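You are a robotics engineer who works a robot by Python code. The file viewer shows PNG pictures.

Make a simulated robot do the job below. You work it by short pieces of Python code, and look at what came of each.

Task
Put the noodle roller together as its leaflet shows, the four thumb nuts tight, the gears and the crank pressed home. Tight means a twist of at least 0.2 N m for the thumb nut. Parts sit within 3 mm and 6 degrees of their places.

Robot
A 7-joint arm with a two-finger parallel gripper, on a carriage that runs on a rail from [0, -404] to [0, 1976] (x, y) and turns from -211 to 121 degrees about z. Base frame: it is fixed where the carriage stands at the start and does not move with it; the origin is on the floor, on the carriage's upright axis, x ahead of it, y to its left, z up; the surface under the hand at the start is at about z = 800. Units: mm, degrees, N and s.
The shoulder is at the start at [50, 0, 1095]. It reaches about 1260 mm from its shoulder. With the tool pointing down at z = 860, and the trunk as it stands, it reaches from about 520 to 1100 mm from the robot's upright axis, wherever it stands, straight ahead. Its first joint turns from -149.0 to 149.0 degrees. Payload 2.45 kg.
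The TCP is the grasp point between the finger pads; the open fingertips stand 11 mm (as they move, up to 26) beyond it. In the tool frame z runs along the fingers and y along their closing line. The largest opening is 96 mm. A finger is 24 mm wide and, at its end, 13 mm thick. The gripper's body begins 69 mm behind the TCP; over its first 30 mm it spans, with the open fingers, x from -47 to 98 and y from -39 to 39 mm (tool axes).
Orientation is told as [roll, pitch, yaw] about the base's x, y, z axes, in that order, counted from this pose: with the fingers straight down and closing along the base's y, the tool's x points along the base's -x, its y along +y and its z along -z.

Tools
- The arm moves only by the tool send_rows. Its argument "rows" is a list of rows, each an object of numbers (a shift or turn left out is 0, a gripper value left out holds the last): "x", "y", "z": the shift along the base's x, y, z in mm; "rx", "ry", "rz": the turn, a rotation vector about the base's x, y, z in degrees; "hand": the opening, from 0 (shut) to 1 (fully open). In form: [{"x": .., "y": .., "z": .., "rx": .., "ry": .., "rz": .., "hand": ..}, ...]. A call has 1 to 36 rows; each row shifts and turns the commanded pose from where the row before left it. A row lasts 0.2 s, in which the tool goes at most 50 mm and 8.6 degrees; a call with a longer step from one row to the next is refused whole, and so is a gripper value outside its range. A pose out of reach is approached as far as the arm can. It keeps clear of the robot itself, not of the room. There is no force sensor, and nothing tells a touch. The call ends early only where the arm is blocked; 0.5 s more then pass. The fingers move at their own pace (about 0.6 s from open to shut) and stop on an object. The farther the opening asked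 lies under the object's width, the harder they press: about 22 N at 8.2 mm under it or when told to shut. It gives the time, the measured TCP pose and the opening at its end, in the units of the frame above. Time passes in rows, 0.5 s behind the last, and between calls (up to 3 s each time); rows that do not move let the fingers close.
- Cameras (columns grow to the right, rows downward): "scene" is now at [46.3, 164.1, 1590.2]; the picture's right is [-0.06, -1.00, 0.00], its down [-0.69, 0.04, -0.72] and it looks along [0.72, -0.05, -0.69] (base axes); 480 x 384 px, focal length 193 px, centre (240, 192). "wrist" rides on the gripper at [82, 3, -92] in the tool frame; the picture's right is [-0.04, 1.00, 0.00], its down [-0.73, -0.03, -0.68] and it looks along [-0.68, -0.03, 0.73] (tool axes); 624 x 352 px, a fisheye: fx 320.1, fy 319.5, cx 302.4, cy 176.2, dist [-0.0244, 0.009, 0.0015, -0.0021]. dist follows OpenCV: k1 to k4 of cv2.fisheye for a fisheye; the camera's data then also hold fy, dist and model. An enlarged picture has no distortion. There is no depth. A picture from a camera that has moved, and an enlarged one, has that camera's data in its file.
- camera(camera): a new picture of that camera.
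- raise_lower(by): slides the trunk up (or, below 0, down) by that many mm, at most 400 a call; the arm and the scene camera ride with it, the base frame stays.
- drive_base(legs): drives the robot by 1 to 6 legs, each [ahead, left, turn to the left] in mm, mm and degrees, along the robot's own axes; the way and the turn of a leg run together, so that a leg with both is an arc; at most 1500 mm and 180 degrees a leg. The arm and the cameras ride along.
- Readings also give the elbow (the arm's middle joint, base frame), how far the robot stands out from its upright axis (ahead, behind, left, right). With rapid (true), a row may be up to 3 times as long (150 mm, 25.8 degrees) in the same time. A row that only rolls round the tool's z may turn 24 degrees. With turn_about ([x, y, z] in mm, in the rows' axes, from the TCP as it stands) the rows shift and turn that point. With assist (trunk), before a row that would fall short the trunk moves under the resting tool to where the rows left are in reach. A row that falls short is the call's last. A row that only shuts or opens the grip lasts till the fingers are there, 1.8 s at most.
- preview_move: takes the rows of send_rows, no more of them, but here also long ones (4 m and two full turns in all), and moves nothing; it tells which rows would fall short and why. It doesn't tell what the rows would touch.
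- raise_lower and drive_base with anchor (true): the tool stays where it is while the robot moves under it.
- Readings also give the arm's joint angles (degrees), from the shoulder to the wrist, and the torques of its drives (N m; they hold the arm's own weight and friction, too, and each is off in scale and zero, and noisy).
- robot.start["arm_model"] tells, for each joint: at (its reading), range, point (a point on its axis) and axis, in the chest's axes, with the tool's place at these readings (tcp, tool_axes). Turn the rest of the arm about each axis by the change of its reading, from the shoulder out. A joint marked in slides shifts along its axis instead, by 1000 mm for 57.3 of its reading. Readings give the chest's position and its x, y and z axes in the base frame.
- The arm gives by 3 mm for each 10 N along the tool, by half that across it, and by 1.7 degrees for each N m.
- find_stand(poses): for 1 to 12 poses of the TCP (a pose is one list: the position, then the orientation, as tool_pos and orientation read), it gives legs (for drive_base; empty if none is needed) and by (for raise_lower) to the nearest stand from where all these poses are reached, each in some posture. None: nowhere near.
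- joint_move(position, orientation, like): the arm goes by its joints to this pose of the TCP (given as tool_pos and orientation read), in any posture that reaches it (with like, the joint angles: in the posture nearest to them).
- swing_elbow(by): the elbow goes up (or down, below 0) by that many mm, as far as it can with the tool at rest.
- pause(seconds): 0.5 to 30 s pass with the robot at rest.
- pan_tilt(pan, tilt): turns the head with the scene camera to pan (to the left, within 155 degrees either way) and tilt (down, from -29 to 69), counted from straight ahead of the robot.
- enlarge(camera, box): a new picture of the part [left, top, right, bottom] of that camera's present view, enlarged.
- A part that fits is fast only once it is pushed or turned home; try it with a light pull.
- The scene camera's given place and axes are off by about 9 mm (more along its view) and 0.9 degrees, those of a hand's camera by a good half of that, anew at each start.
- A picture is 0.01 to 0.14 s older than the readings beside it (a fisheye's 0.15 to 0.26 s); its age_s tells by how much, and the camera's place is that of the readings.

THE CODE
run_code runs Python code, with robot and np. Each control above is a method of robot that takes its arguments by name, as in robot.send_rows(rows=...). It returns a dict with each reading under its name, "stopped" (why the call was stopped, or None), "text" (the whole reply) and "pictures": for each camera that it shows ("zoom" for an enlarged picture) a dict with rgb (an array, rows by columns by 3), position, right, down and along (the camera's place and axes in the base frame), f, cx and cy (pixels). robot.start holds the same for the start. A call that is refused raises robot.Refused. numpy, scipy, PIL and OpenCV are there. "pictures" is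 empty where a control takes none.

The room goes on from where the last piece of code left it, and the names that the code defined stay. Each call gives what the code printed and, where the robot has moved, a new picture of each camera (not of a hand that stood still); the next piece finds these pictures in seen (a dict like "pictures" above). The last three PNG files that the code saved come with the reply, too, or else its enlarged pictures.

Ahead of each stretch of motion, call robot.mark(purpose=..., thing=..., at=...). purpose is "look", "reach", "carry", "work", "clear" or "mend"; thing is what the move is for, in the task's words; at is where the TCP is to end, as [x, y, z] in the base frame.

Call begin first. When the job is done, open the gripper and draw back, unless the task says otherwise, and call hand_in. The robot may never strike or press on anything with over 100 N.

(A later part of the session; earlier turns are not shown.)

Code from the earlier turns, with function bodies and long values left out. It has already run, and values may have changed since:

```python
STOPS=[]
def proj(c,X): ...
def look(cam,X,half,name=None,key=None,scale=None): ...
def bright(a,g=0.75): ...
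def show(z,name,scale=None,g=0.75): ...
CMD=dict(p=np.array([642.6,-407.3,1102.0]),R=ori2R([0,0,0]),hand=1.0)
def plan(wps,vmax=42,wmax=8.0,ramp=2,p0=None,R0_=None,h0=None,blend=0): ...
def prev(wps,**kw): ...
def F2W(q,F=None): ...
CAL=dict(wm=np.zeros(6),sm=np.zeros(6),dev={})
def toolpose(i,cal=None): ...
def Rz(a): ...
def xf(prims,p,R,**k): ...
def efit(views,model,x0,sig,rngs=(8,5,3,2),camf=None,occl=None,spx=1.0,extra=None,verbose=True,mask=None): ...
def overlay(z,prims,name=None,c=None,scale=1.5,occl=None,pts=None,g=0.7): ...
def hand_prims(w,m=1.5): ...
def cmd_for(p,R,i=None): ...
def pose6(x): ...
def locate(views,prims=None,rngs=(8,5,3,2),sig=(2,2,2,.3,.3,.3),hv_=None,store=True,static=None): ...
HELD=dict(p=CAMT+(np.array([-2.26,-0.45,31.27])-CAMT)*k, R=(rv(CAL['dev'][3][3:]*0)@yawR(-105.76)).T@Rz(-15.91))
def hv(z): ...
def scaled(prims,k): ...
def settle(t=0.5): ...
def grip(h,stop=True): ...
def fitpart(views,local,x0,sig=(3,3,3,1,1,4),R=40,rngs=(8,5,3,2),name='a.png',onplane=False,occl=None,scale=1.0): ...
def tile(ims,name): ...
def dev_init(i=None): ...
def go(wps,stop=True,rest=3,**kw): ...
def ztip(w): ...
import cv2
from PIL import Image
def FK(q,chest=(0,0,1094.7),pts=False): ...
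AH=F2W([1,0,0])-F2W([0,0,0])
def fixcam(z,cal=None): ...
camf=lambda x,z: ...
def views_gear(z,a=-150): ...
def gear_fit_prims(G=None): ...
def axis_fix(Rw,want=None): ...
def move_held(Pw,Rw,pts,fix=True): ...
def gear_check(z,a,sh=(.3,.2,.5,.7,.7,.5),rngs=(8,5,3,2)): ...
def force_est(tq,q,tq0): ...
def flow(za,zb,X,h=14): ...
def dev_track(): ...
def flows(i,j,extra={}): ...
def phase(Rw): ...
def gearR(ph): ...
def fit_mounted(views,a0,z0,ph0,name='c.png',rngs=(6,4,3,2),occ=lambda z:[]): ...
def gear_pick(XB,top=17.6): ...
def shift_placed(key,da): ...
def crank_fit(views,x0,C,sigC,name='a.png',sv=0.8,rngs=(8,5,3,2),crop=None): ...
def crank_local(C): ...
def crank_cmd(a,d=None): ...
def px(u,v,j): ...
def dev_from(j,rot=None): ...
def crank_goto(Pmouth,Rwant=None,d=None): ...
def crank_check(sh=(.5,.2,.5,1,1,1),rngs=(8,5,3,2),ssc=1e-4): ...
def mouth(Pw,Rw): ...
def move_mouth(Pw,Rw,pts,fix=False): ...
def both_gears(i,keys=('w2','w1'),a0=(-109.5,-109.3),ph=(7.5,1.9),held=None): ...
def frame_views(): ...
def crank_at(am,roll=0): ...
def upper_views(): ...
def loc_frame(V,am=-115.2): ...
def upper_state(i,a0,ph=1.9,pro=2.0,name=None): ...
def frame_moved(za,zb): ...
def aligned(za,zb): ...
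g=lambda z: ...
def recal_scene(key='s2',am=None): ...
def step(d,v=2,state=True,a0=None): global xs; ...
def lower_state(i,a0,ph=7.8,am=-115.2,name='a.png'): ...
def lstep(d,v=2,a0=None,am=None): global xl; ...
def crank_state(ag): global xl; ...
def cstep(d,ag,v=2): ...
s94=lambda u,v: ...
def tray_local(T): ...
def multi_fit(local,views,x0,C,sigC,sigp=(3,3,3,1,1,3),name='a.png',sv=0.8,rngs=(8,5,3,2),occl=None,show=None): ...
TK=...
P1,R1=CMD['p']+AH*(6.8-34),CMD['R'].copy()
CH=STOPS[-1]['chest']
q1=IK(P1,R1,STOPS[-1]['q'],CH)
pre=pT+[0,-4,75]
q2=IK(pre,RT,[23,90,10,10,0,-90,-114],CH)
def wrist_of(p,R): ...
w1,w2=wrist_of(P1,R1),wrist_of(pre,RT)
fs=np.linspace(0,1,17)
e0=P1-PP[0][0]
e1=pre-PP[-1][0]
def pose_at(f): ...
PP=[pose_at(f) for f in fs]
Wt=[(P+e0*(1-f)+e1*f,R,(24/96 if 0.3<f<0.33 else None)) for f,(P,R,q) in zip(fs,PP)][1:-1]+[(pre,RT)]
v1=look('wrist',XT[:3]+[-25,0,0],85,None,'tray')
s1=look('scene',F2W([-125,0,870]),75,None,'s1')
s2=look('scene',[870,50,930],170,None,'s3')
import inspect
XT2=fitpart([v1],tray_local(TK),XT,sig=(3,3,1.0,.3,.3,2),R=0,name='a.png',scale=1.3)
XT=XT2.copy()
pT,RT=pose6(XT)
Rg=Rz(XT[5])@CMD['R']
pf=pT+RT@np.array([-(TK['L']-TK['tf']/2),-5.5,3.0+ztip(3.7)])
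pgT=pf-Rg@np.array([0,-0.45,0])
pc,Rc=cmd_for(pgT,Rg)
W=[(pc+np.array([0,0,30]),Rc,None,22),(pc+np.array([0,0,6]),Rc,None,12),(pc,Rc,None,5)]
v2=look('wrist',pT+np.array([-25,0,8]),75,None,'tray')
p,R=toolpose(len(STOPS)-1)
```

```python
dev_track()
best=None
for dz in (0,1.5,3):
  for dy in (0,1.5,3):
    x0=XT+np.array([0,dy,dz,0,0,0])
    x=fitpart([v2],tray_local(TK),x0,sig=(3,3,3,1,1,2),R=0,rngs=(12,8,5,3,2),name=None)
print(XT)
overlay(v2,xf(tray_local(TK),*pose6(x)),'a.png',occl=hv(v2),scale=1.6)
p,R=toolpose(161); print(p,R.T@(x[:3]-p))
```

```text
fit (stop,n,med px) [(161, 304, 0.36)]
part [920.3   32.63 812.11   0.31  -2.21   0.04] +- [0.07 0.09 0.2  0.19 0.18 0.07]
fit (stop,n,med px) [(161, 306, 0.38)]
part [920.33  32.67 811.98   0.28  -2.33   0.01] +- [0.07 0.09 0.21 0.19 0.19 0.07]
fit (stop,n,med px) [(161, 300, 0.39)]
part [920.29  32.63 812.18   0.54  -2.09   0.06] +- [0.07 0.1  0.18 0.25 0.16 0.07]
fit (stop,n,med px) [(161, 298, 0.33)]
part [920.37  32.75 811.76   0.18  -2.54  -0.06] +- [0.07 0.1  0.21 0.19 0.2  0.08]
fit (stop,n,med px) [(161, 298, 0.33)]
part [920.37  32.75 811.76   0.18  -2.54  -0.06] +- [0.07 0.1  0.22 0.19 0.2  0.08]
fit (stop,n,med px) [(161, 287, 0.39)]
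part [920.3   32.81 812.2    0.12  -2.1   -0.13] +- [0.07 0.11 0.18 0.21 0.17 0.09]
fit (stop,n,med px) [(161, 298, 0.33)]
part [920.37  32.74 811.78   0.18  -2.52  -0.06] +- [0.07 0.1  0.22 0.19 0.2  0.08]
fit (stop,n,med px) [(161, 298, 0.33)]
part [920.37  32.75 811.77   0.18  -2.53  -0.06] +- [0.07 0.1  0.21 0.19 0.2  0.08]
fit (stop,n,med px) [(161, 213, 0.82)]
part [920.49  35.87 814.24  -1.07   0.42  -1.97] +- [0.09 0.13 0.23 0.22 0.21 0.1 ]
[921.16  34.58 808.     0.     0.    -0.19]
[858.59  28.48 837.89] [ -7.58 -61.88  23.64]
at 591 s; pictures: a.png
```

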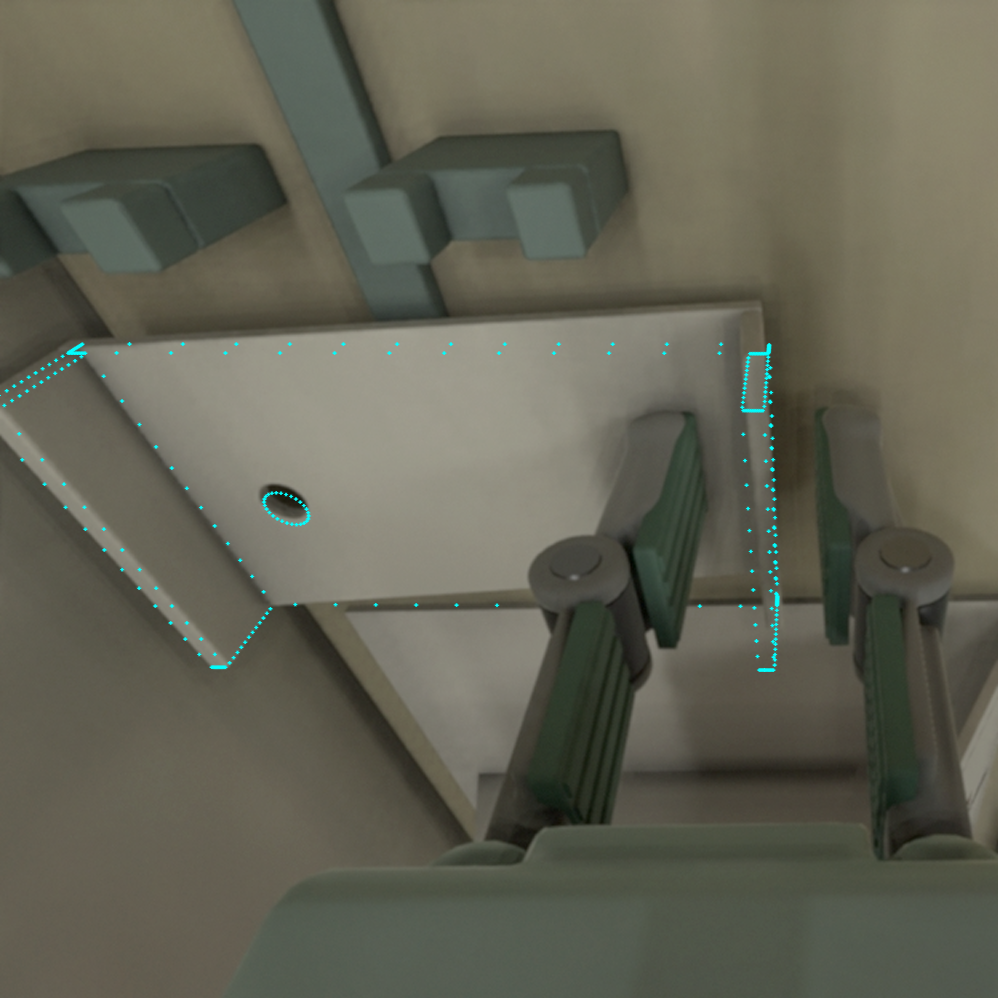

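```python
xb=fitpart([v2],tray_local(TK),np.array([920.37,32.75,811.76,0.18,-2.54,-0.06]),sig=(3,3,3,2,3,2),R=0,rngs=(8,5,3,2),name=None)
im1=overlay(v2,xf(tray_local(TK),*pose6(xb)),occl=hv(v2),scale=1.15)
z2=look('wrist',np.array([865,25,815.]),28,None,'tip')
s2=look('scene',np.array([921,50,815.]),90,None,'trs')
im2=overlay(z2,xf(tray_local(TK),*pose6(xb)),occl=hv(z2),scale=1.1)
tile([im1,im2],'a.png')
tile([overlay(s2,xf(tray_local(TK),*pose6(xb)),occl=hv(s2),scale=2),overlay(s2,[],scale=2)],'b.png')
print(STOPS[160].keys()); print(STOPS[160].get('tq'),STOPS[161].get('tq'))
```

```text
fit (stop,n,med px) [(161, 307, 0.43)]
part [920.47  32.9  811.34   0.09  -2.95  -0.18] +- [0.08 0.1  0.21 0.19 0.2  0.08]
Traceback (most recent call last):
  File "code214", line 7, in <module>
    tile([overlay(s2,xf(tray_local(TK),*pose6(xb)),occl=hv(s2),scale=2),overlay(s2,[],scale=2)],'b.png')
                                                                        ~~~~~~~^^^^^^^^^^^^^^^
ValueError: need at least one array to concatenate
at 591 s; pictures: a.png
```

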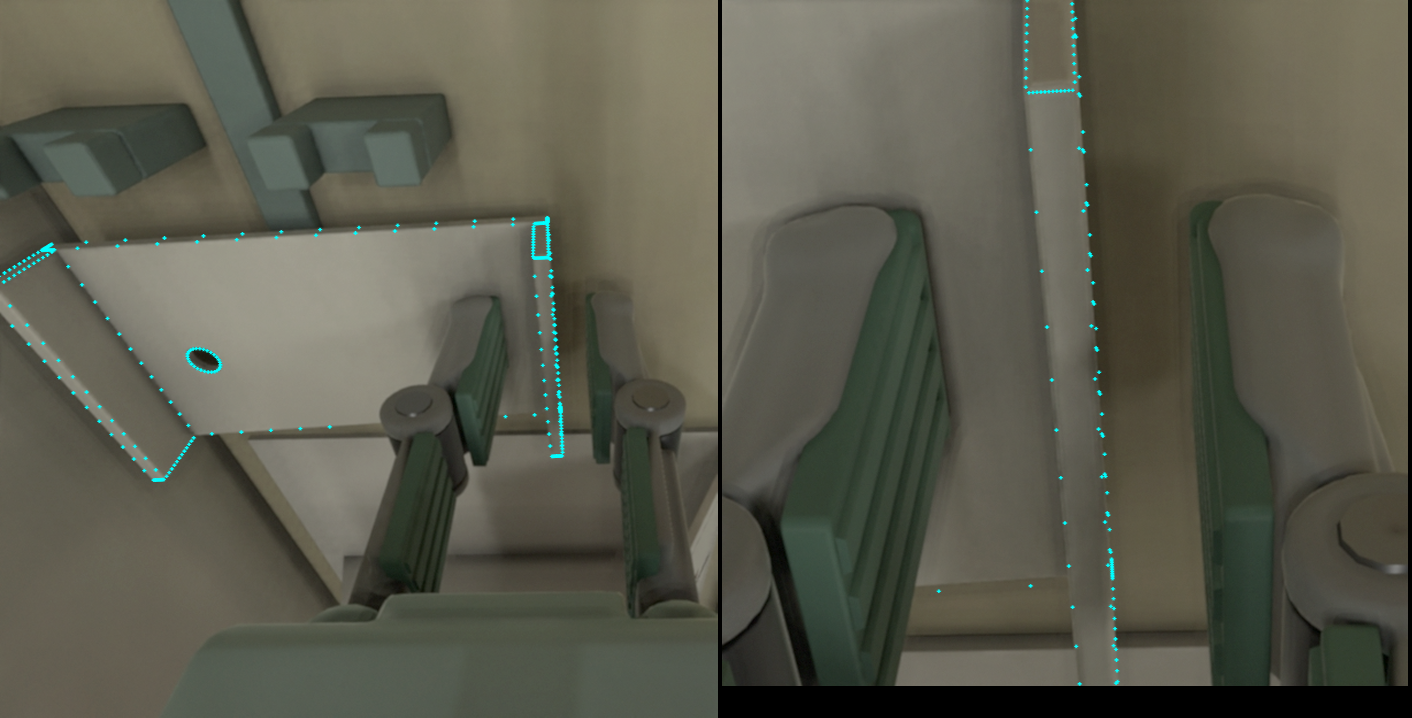

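```python
keys=['L','wl','wr','t','tf','Hf','hx','rh']
def mk(x): 
    T=dict(TK); 
    for k,v in zip(keys,x[12:20]): T[k]=TK[k]+v
    return T
def model(x,z):
    xx=XT+x[:6]
    if z['stop']==161: xx=xx+x[6:12]
    return xf(tray_local(mk(x)),*pose6(xx))
x0=np.zeros(20); x0[6:12]=xb-XT
for sp in (3,0.3):
    if sp<1: x0[9:11]=0
    x,sd=efit([v1,v2,z2],model,x0,np.r_[3,3,3,.5,.5,1,3,3,3,sp,sp,1,1,1.5,1.5,.5,.5,1.5,1,.3],rngs=(12,8,5,3,2),occl=hv)
    print(XT+x[:6],x[6:12],sd[6:12],{k:round(float(v),2) for k,v in mk(x).items()})
    tile([overlay(z,model(x,z),occl=hv(z),scale=1.0) for z in (v1,v2,z2)],'a.png' if sp>1 else 'b.png')
show(s2,'c.png',2)
```

```text
fit (stop,n,med px) [(160, 337, 0.32), (161, 317, 0.36), (161, 113, 0.27)]
[921.22  34.8  808.2    0.51  -0.2   -0.31] [-0.51 -1.73  2.4  -0.07 -3.44  0.15] [0.07 0.1  0.65 0.23 0.14 0.06] {'L': 64.5, 'wl': 29.98, 'wr': 36.18, 't': 2.92, 'tf': 4.03, 'Hf': 20.0, 'hx': 42.3, 'rh': 4.5}
fit (stop,n,med px) [(160, 335, 0.5), (161, 311, 0.36), (161, 104, 0.56)]
[921.22  34.96 807.82   0.19  -1.    -0.69] [-0.7  -2.13  3.65 -0.09 -1.89  0.54] [0.08 0.11 0.67 0.21 0.18 0.07] {'L': 64.4, 'wl': 30.15, 'wr': 36.02, 't': 2.07, 'tf': 3.89, 'Hf': 19.92, 'hx': 42.17, 'rh': 4.51}
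at 591 s; pictures: a.png, b.png, c.png
```

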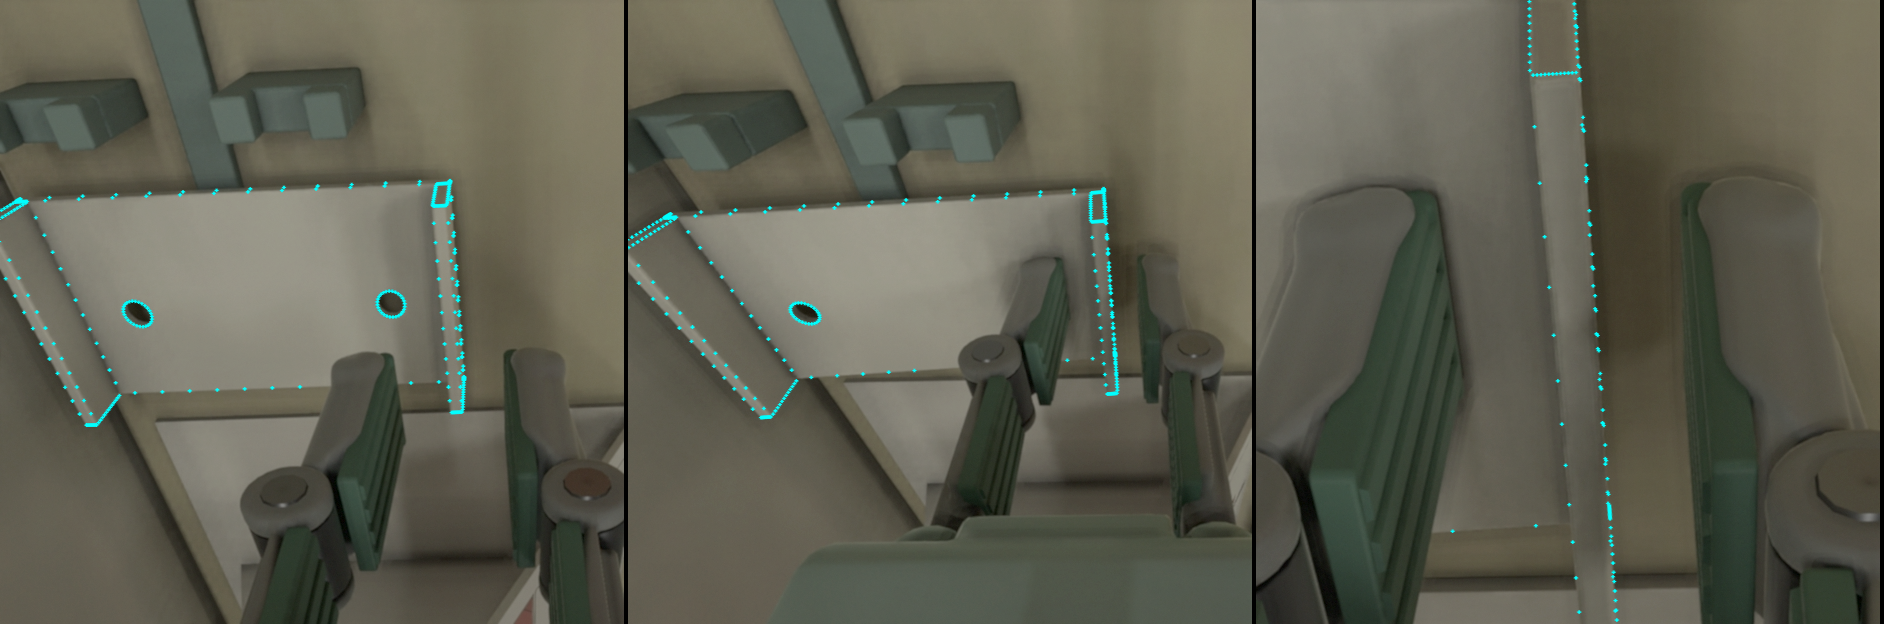

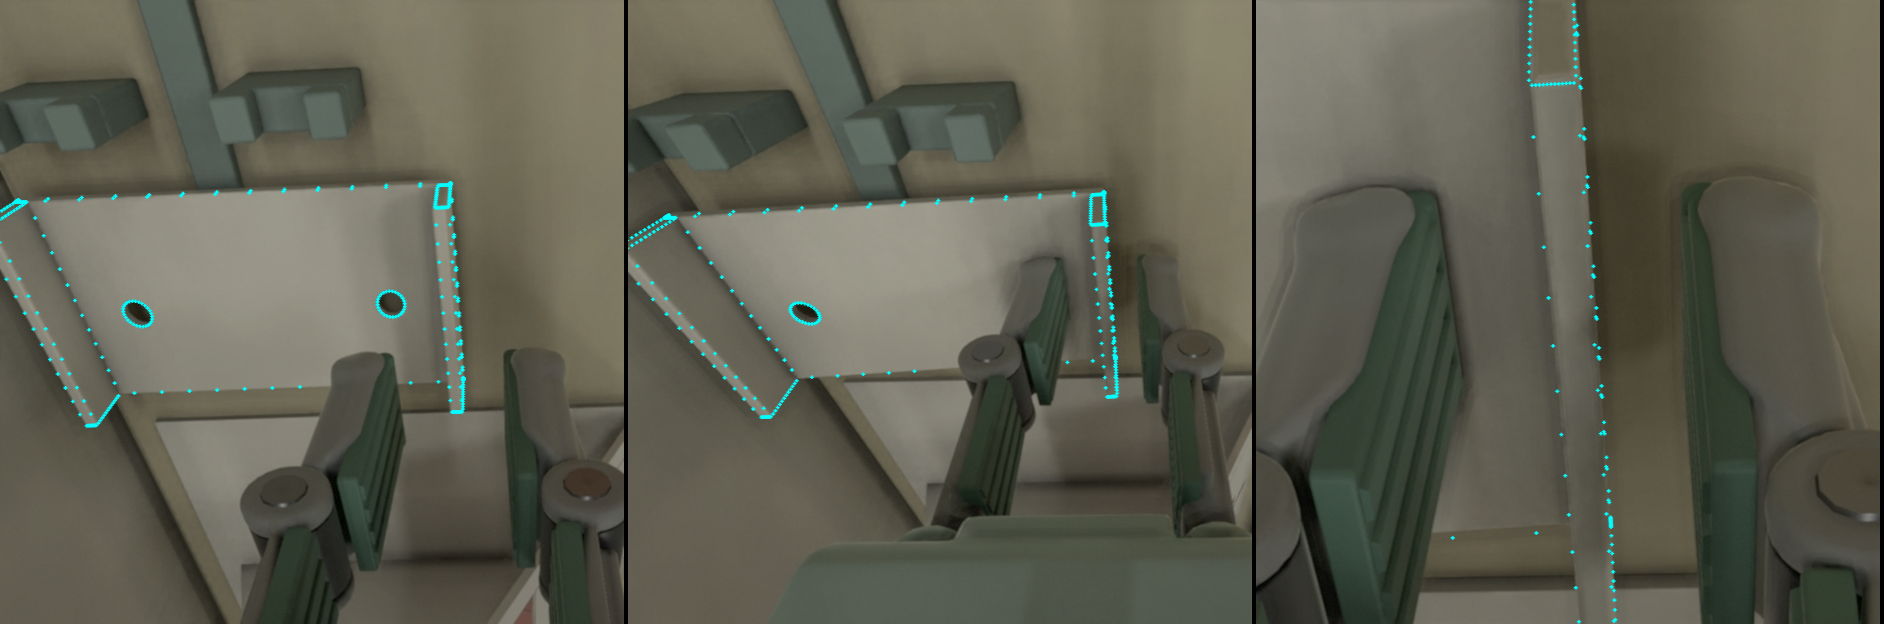

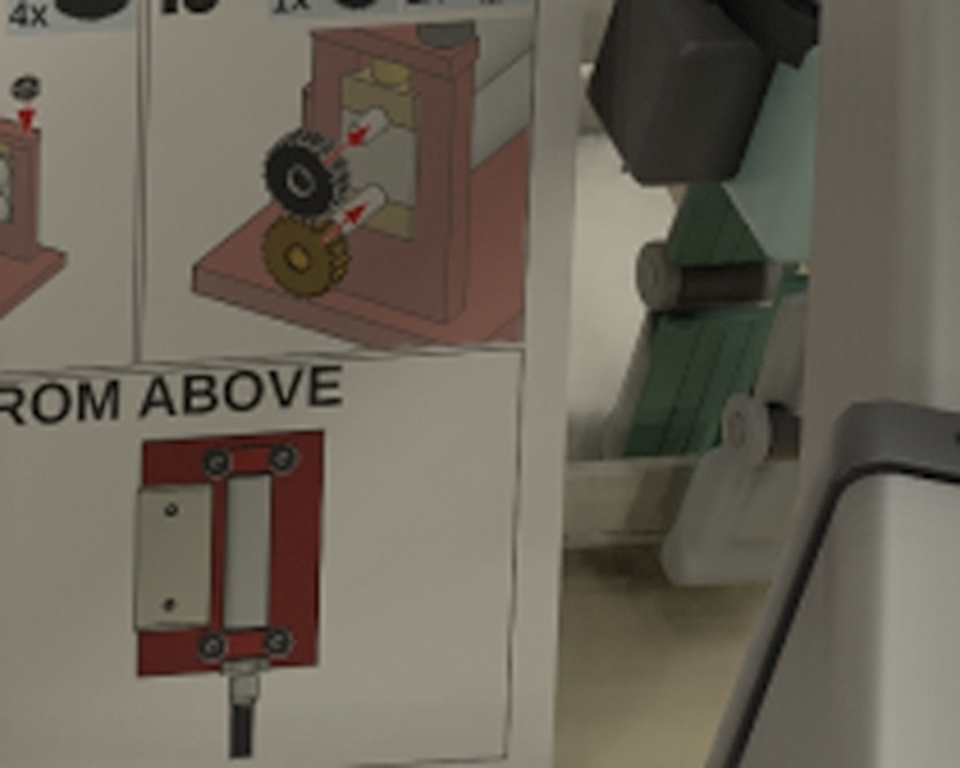

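```python
print([k for k in STOPS[160]])
for i in (159,160,161):
    s=STOPS[i]; print(i,s['pos'],s.get('q'),s.get('tq'),s['w'])
def up(z,k=2.4,box=None):
    im=bright(z['rgb'],0.7) if True else z['rgb']
    if box: im=im[box[1]:box[3],box[0]:box[2]]
    return cv2.resize(im,None,fx=k,fy=k,interpolation=cv2.INTER_CUBIC)
Image.fromarray(up(v1,2.4,(0,0,624,500))).save('a.png')
Image.fromarray(up(v2,2.4,(0,0,624,500))).save('b.png')
print(v1['rgb'].shape,v2['rgb'].shape)
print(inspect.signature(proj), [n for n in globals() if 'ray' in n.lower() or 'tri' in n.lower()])
```

```text
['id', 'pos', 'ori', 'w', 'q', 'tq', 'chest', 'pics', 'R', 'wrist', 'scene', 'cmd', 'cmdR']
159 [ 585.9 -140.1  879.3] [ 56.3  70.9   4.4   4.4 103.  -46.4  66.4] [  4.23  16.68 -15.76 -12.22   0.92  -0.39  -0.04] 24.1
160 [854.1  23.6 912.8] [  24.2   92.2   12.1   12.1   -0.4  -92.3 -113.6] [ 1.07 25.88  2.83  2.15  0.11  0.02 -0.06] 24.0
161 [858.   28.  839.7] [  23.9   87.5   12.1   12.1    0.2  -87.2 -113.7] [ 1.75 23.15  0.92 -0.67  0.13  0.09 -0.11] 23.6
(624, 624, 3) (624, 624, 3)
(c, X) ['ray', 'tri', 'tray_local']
at 591 s; pictures: a.png, b.png
```

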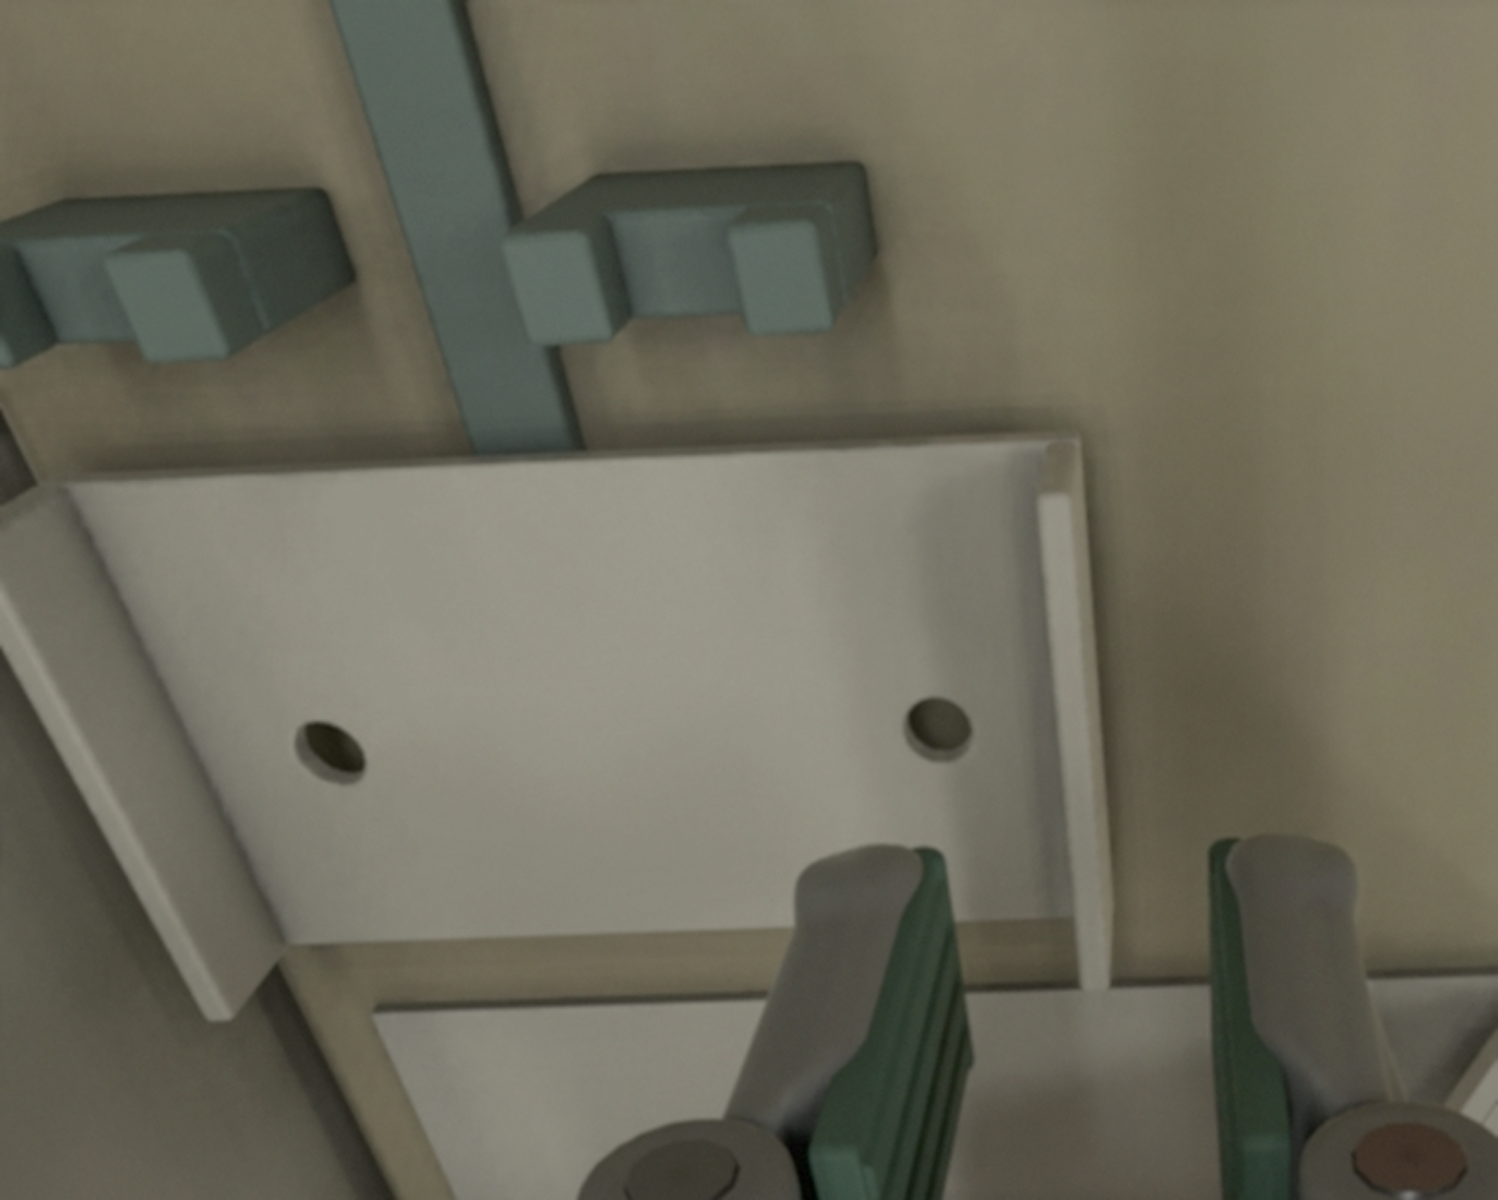

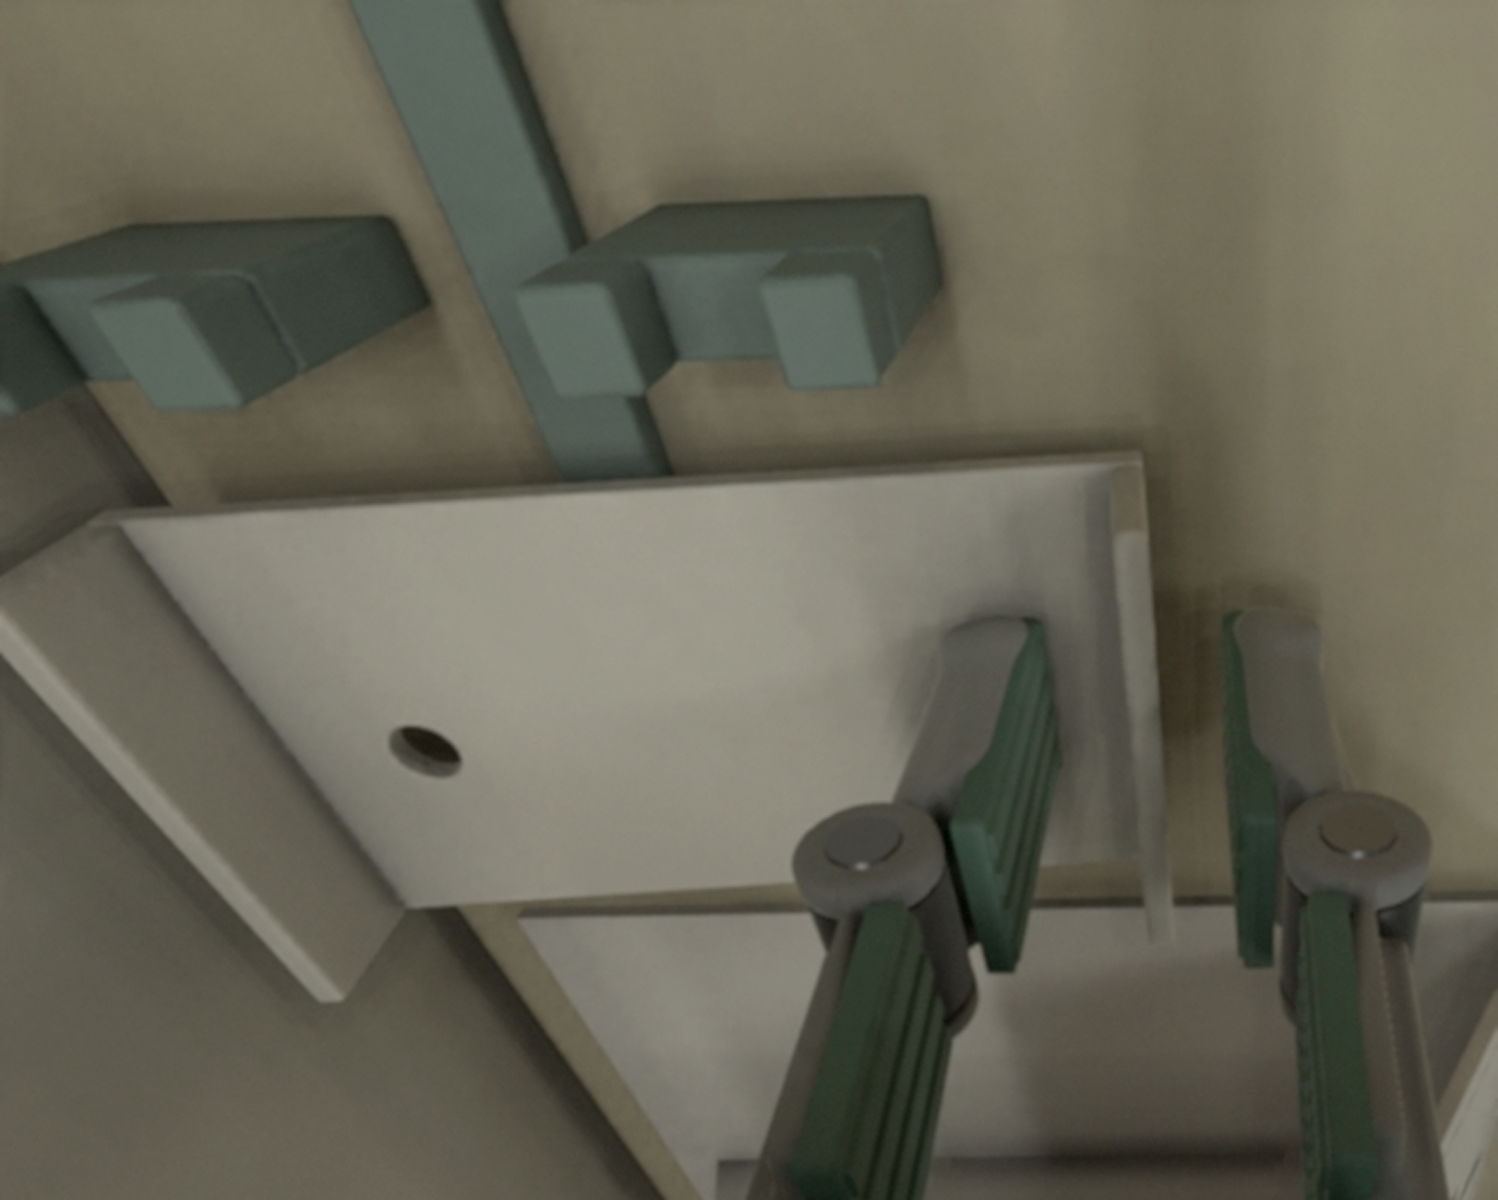

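```python
U1=np.array([(864,163),(877,252),(729,225),(814,220),(833,329),(750,334),(503,237),(587,231),(611,339),(533,344),(324,189),(356,280),(106,256),(186,250),(228,357),(149,361),(373,1012)])/2.4-0.29
U2=np.array([(926,196),(943,283),(760,284),(853,277),(878,384),(790,388),(516,289),(603,282),(644,392),(558,395),(388,215),(432,301),(93,304),(172,297),(243,404),(157,408),(518,917)])/2.4-0.29
from scipy.optimize import least_squares
c1=fixcam(v1)
def rr(c,u): 
    d=c['along']+(u[0]-c['cx'])/c['f']*np.array(c['right'])+(u[1]-c['cy'])/c['f']*np.array(c['down']); return d/np.linalg.norm(d)
def tr2(c1,c2,a,b):
    A=np.zeros((3,3));B=np.zeros(3)
    for c,u in((c1,a),(c2,b)):
        d=rr(c,u); M=np.eye(3)-np.outer(d,d); A+=M; B+=M@c['position']
    return np.linalg.solve(A,B)
d0=CAL['dev'][161].copy()
def res(x,pr=False):
    c2=fixcam(v2,dict(CAL,dev={161:d0+x})); r=[]
    for a,b in zip(U1,U2):
        X=tr2(c1,c2,a,b); r+=list(proj(c1,X)[0]-a)+list(proj(c2,X)[0]-b)
        if pr: print(X,np.round(r[-4:],1))
    return np.r_[np.array(r)/0.5,x/np.array([1,1,1,.3,.3,.3])]
res(np.zeros(6),True)
s=least_squares(res,np.zeros(6)); print(s.x); res(s.x,True); print(c1['position'],fixcam(v2)['position'])
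print(ZT if 'ZT' in globals() else None)
```

```text
[882.6  -26.98 781.46] [-1.5 -2.4  1.5  2.3]
[883.01 -16.78 778.97] [-1.2 -1.2  1.2  1.1]
[889.15 -28.81 827.93] [-1.4 -2.2  1.6  2.3]
[881.27 -28.3  824.6 ] [-1.5 -2.1  1.8  2.2]
[881.73 -17.9  822.52] [-1.9 -1.8  2.   1.7]
[890.25 -18.37 824.54] [-2.  -2.3  2.2  2.2]
[912.11 -29.05 828.05] [-1.7 -3.3  2.2  3.4]
[903.31 -29.39 828.74] [-1.9 -3.8  2.5  3.9]
[904.58 -18.99 826.19] [-1.9 -2.6  2.2  2.6]
[912.31 -19.45 828.04] [-2.2 -3.3  2.7  3.3]
[945.25 -28.96 791.56] [-1.6 -3.7  2.   3.5]
[946.32 -19.09 789.32] [-1.8 -3.3  2.1  3.1]
[952.97 -29.21 827.87] [-1.9 -3.5  2.8  3.6]
[943.92 -29.69 829.13] [-2.1 -4.1  3.1  4.2]
[945.27 -19.48 827.11] [-2.1 -3.4  2.8  3.3]
[953.07 -19.78 828.37] [-2.2 -3.5  3.   3.5]
[985.64  88.03 791.69] [-1.2 -0.7  1.1  0.5]
[ 0.06  1.52  0.11  0.16 -0.15  0.09]
[879.66 -28.59 797.03] [-0.1 -0.1  0.1  0.1]
[879.79 -19.51 795.99] [ 0.2  0.2 -0.2 -0.2]
[887.46 -29.14 833.59] [ 0.4  0.7 -0.5 -0.7]
[879.3  -29.14 832.79] [ 0.2  0.3 -0.3 -0.3]
[879.65 -19.42 831.18] [-0.3 -0.2  0.3  0.2]
[888.29 -19.32 831.06] [-0.2 -0.2  0.2  0.2]
[910.88 -28.77 830.81] [ 0.1  0.2 -0.1 -0.2]
[902.04 -29.22 832.01] [-0.2 -0.4  0.3  0.4]
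[902.85 -19.33 830.54] [-0. -0.  0.  0.]
[910.76 -19.54 831.47] [-0.3 -0.5  0.4  0.5]
[943.87 -28.48 794.33] [-0.  -0.1  0.   0.1]
[944.46 -18.93 792.95] [-0.1 -0.2  0.1  0.2]
[951.96 -28.64 829.39] [ 0.2  0.4 -0.3 -0.4]
[942.96 -29.13 830.68] [-0.1 -0.2  0.2  0.2]
[943.92 -19.16 829.21] [-0. -0.  0.  0.]
[951.77 -19.4  830.25] [-0.1 -0.1  0.1  0.1]
[981.95  85.1  796.72] [ 0.3  0.2 -0.3 -0.1]
[ 843.67  -58.68 1011.17] [847.6  -54.74 937.69]
None
at 591 s; pictures: none, as the robot has not moved
```

```python
CAL['dev'][161]=d0+s.x
L=[(st['id'],k,z['cam'],z['rgb'].shape) for st in STOPS for k,z in st['pics'].items() if z is not None and 'tra' in str(k).lower()]
print(L)
s3=look('scene',np.array([855,45,820.]),35,None,'trs2')
c3=fixcam(s3)
p,R=toolpose(161); HP=xf(hand_prims(STOPS[161]['w'],0.0),p,R)
xb=fitpart([v2,z2],tray_local(TK),np.array([920.6,34.5,810.6,0.4,-3.6,-0.1]),sig=(3,3,3,2,3,2),R=0,rngs=(8,5,3,2),name=None)
cw=fixcam(v2)['position']
ims=[]
for k in (1.0,0.97):
    xk=xb.copy(); xk[:3]=cw+(xb[:3]-cw)*k; print(k,xk)
    ims.append(overlay(s3,HP+xf(scaled(tray_local(TK),k),*pose6(xk)),occl=[],scale=1.9))
tile(ims,'a.png')
```

```text
[(18, 'tray', 'wrist', (624, 624, 3)), (31, 'tray', 'wrist', (624, 624, 3)), (34, 'tray', 'wrist', (624, 624, 3)), (89, 'tray', 'wrist', (624, 624, 3)), (94, 'tray', 'scene', (384, 480, 3)), (159, 'tray', 'scene', (384, 480, 3)), (159, 'trayw', 'wrist', (624, 624, 3)), (160, 'tray', 'wrist', (624, 624, 3)), (161, 'tray', 'wrist', (624, 624, 3))]
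fit (stop,n,med px) [(161, 310, 0.4), (161, 112, 0.45)]
part [920.72  34.47 811.33   0.53  -3.34   0.11] +- [0.02 0.05 0.09 0.15 0.07 0.02]
1.0 [920.72  34.47 811.33   0.53  -3.34   0.11]
0.97 [918.52  31.83 815.11   0.53  -3.34   0.11]
at 591 s; pictures: a.png
```

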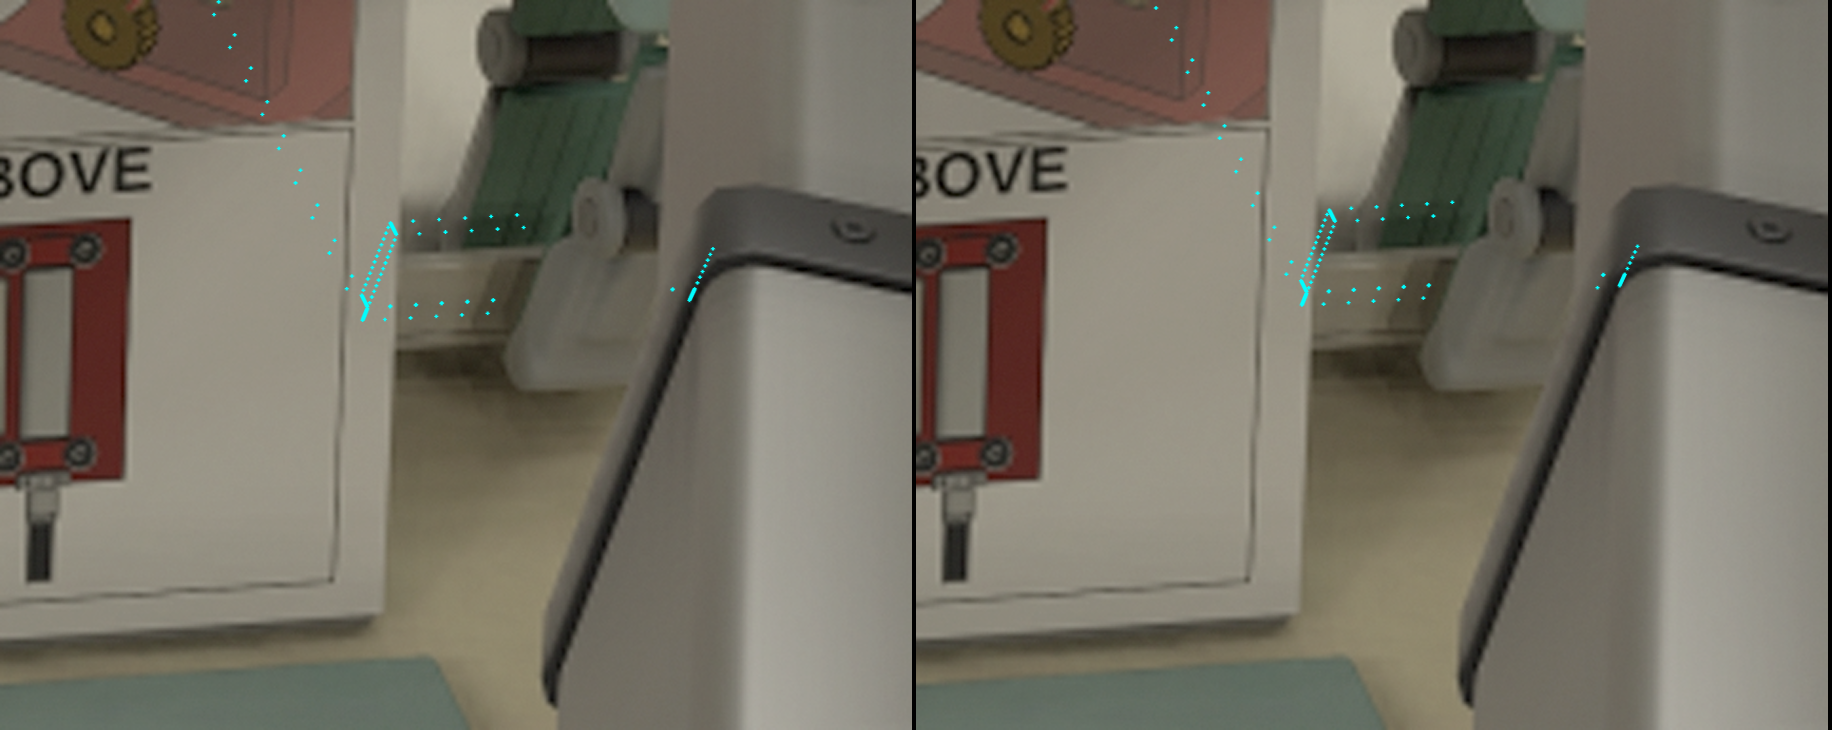

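```python
VT=[STOPS[i]['pics'][k] for i,k in ((18,'tray'),(31,'tray'),(34,'tray'),(89,'tray'),(159,'trayw'))]
XT0=np.array([921.36,35.03,807.38,0.29,0.13,-0.23])
ims=[overlay(z,xf(tray_local(TK),*pose6(XT0)),occl=hv(z),scale=1.0) for z in VT]
tile(ims[:3],'a.png'); tile(ims[3:],'b.png')
for z in VT: print(z['stop'],fixcam(z)['position'],CAL['dev'].get(z['stop']))
```

```text
18 [ 655.98 -138.91 1112.95] [ 1.81  1.46 -0.29 -0.15  0.06  0.01]
31 [ 908.01 -192.36  978.95] [ 1.48  0.08 -1.62  0.18  0.16 -0.07]
34 [ 634.05 -135.57 1030.35] [ 1.82  1.21 -0.34  0.22  0.59  0.06]
89 [ 872.71 -192.32 1095.08] [ 1.73 -1.89 -4.33  0.1  -0.16 -0.13]
159 [ 480.49 -126.23  962.32] [ -6.37   6.59 -12.61  -0.16  -0.71  -0.06]
at 591 s; pictures: a.png, b.png
```

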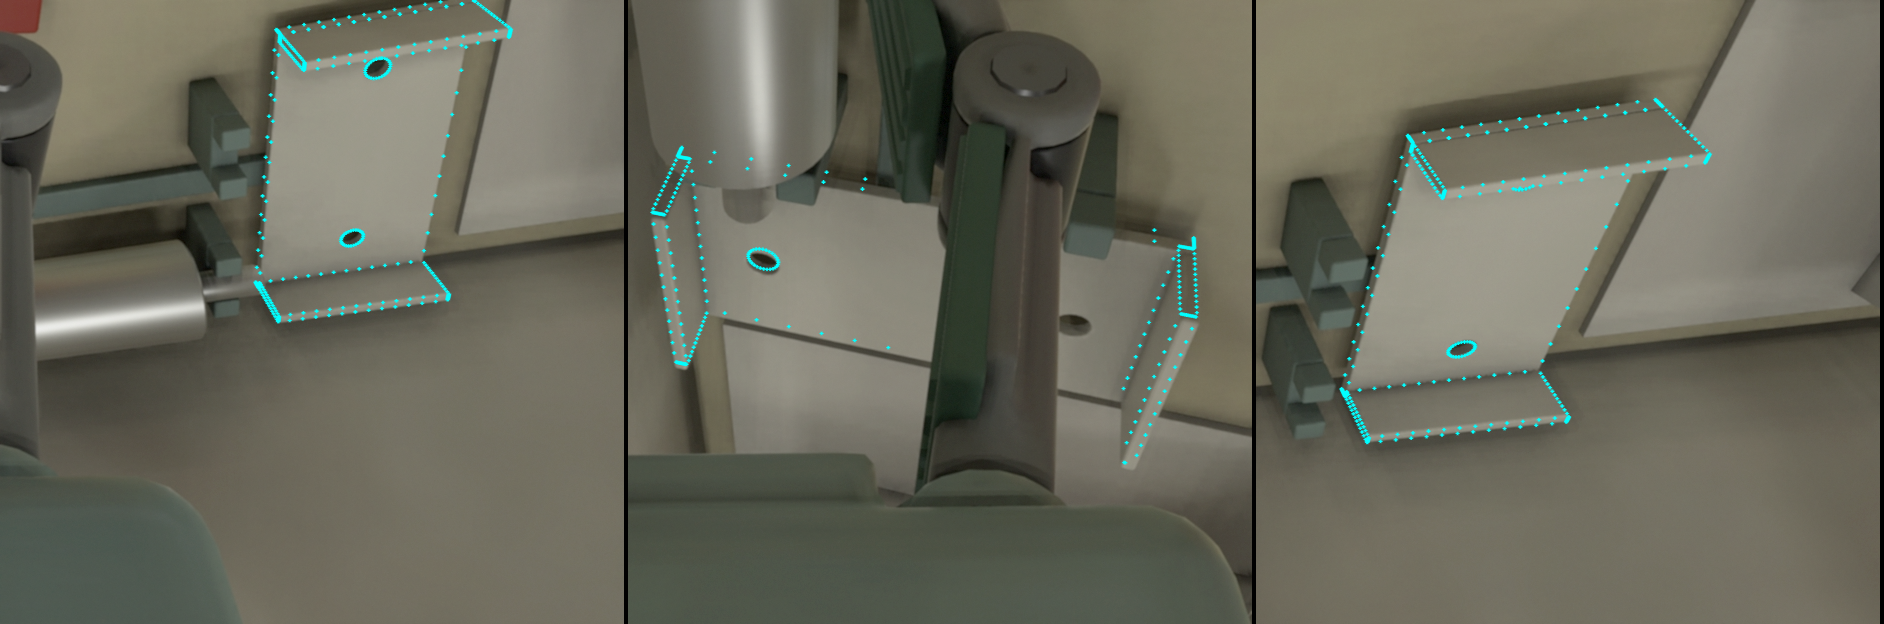

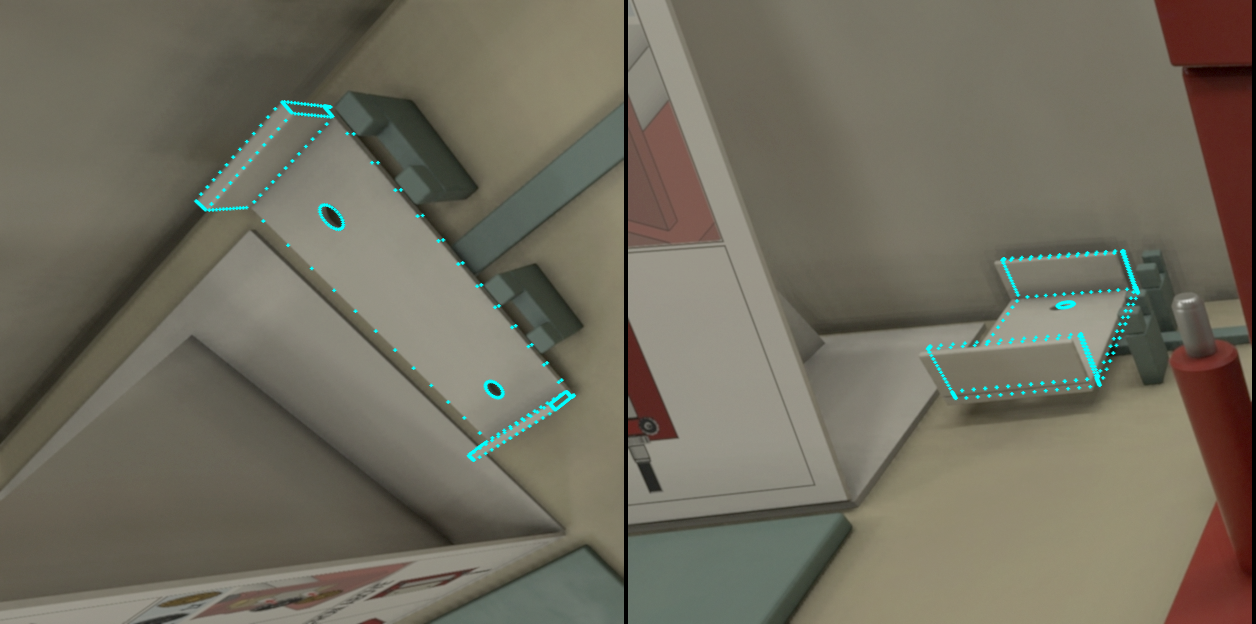

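```python
pn=CMD['p']+np.array([-0.3,0,2.5])
robot.mark(purpose='mend',thing='tray',at=[float(v) for v in pn])
go([(pn,CMD['R'],None,2.5)]); dev_track()
v3=look('wrist',pT+np.array([-25,0,8]),75,None,'tray'); z3=look('wrist',np.array([865,25,815.]),28,None,'tip')
for x0 in (xb,XT):
    xc=fitpart([v3,z3],tray_local(TK),x0,sig=(3,3,3,2,3,2),R=0,rngs=(14,10,8,5,3,2),name='a.png' if x0 is xb else 'b.png')
print(toolpose(162)[0])
```

```text
t 592.1 pos [858.6, 28.0, 841.8] ori [-0.3, -0.1, 89.9] w 24.0 err [ 0.84  0.79 -5.41] [-0.13 -0.05 -0.44] stopped None
   q [23.9, 87.6, 12.1, 12.1, 0.2, -87.4, -113.7] tq [1.16, 25.71, 0.51, -0.21, 0.1, -0.02, -0.03] chest [0.4, 380.0, 1095.6]
   stop 162 cam in tool [ 82.55   4.78 -91.27] [-0.6785, -0.0249, 0.7341]
fit (stop,n,med px) [(162, 317, 0.35), (162, 105, 0.49)]
part [921.66  34.69 809.36   0.4    0.28  -0.03] +- [0.02 0.05 0.08 0.12 0.05 0.02]
fit (stop,n,med px) [(162, 317, 0.35), (162, 105, 0.49)]
part [921.66  34.69 809.35   0.4    0.28  -0.03] +- [0.02 0.05 0.08 0.12 0.05 0.02]
[859.25  30.   840.1 ]
at 592 s; pictures: scene, wrist, a.png, b.png
```

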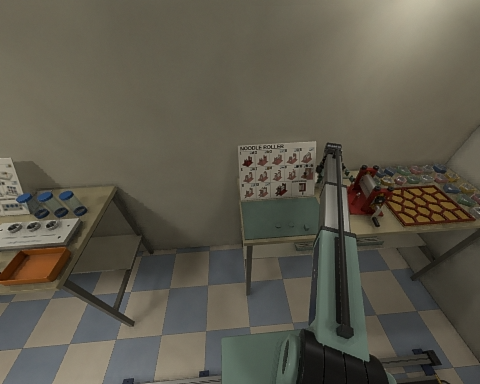

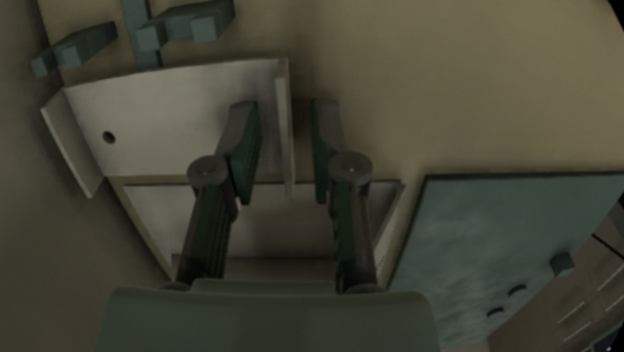

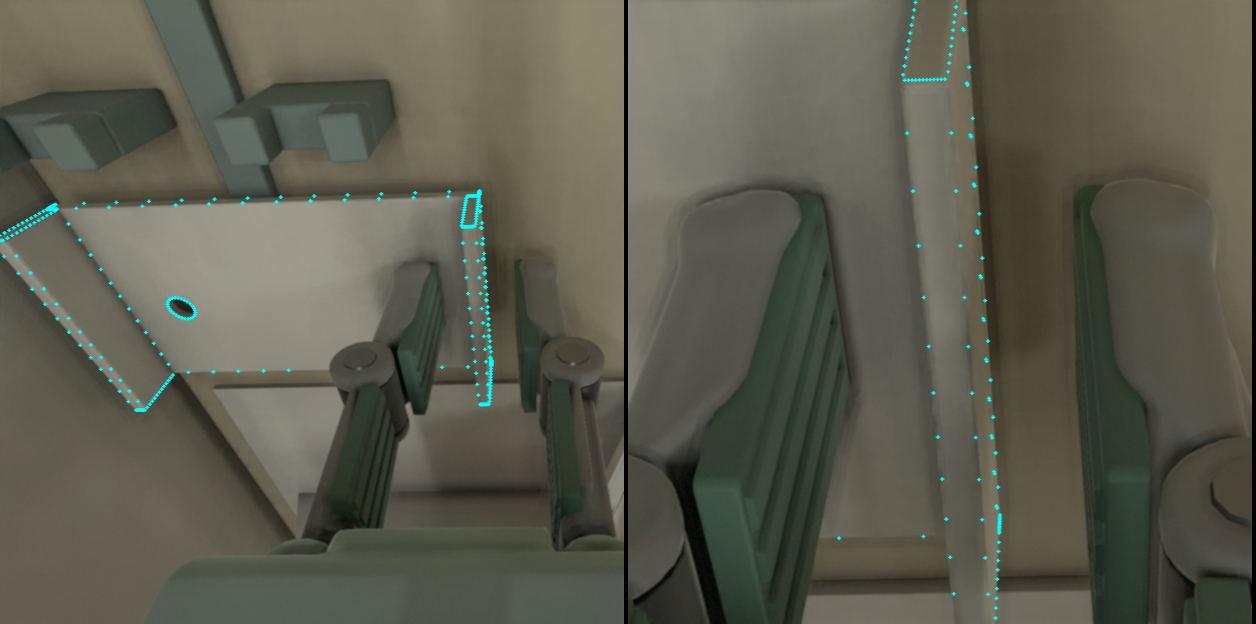

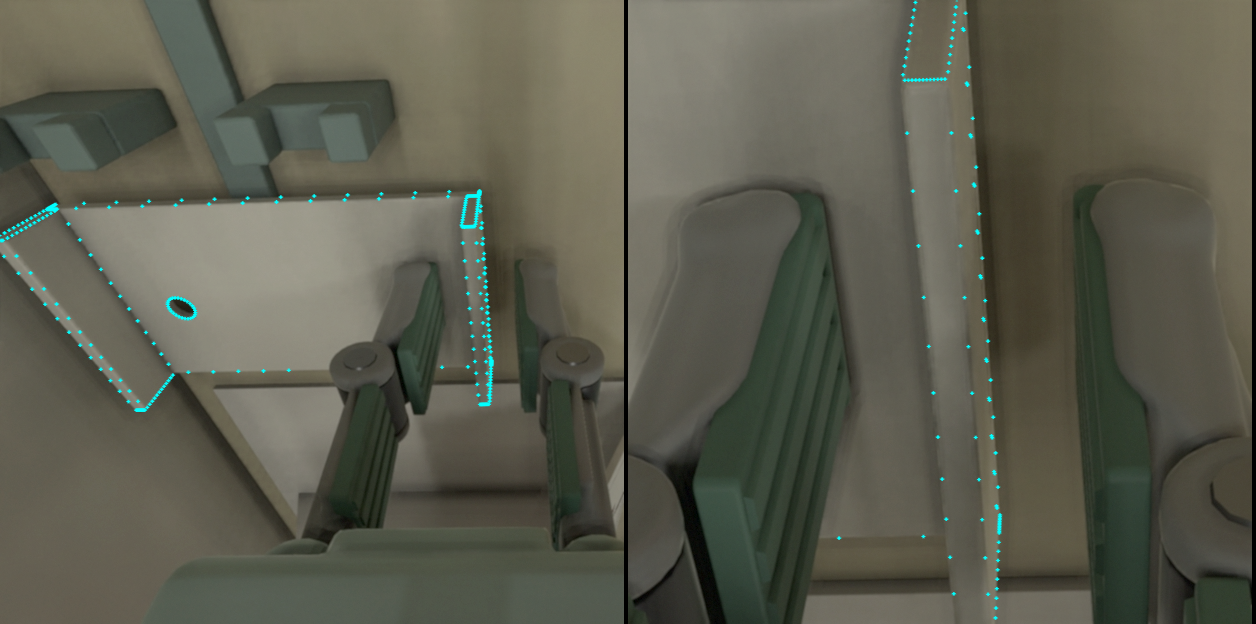

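```python
robot.mark(purpose='reach',thing='tray',at=[float(v) for v in CMD['p']])
grip(0.0)
i=len(STOPS)-1
p,R=toolpose(i); pw,Rw=pose6(xc)
TL=tray_local(TK)
v4=look('wrist',pT+np.array([-25,0,8]),75,None,'tray'); z4=look('wrist',np.array([865,25,815.]),28,None,'tip')
xd=fitpart([v4,z4],TL,xc,sig=(3,3,3,2,3,2),R=0,rngs=(12,8,5,3,2),name='a.png',scale=1.3)
pw,Rw=pose6(xd); HELD['p'],HELD['R']=R.T@(pw-p),R.T@Rw; print(HELD)
```

```text
t 593.1 pos [858.6, 28.0, 841.7] ori [-0.3, -0.1, 90.5] w 4.0 err [ 0.84  0.79 -5.51] [-0.13 -0.05  0.16] stopped None
   q [23.9, 87.6, 12.1, 12.1, 0.2, -87.4, -114.2] tq [1.39, 25.2, 0.16, 0.47, 0.14, 0.1, -0.12] chest [0.4, 380.0, 1095.6]
   stop 163
fit (stop,n,med px) [(163, 277, 0.34), (163, 73, 0.37)]
part [922.22  34.59 809.27   0.25   0.15  -0.07] +- [0.05 0.07 0.12 0.13 0.08 0.04]
{'p': array([ -4.59, -62.89,  31.01]), 'R': array([[-0.  , -1.  ,  0.  ],
       [-1.  ,  0.  , -0.01],
       [ 0.01, -0.  , -1.  ]])}
at 593 s; pictures: scene, wrist, a.png
```

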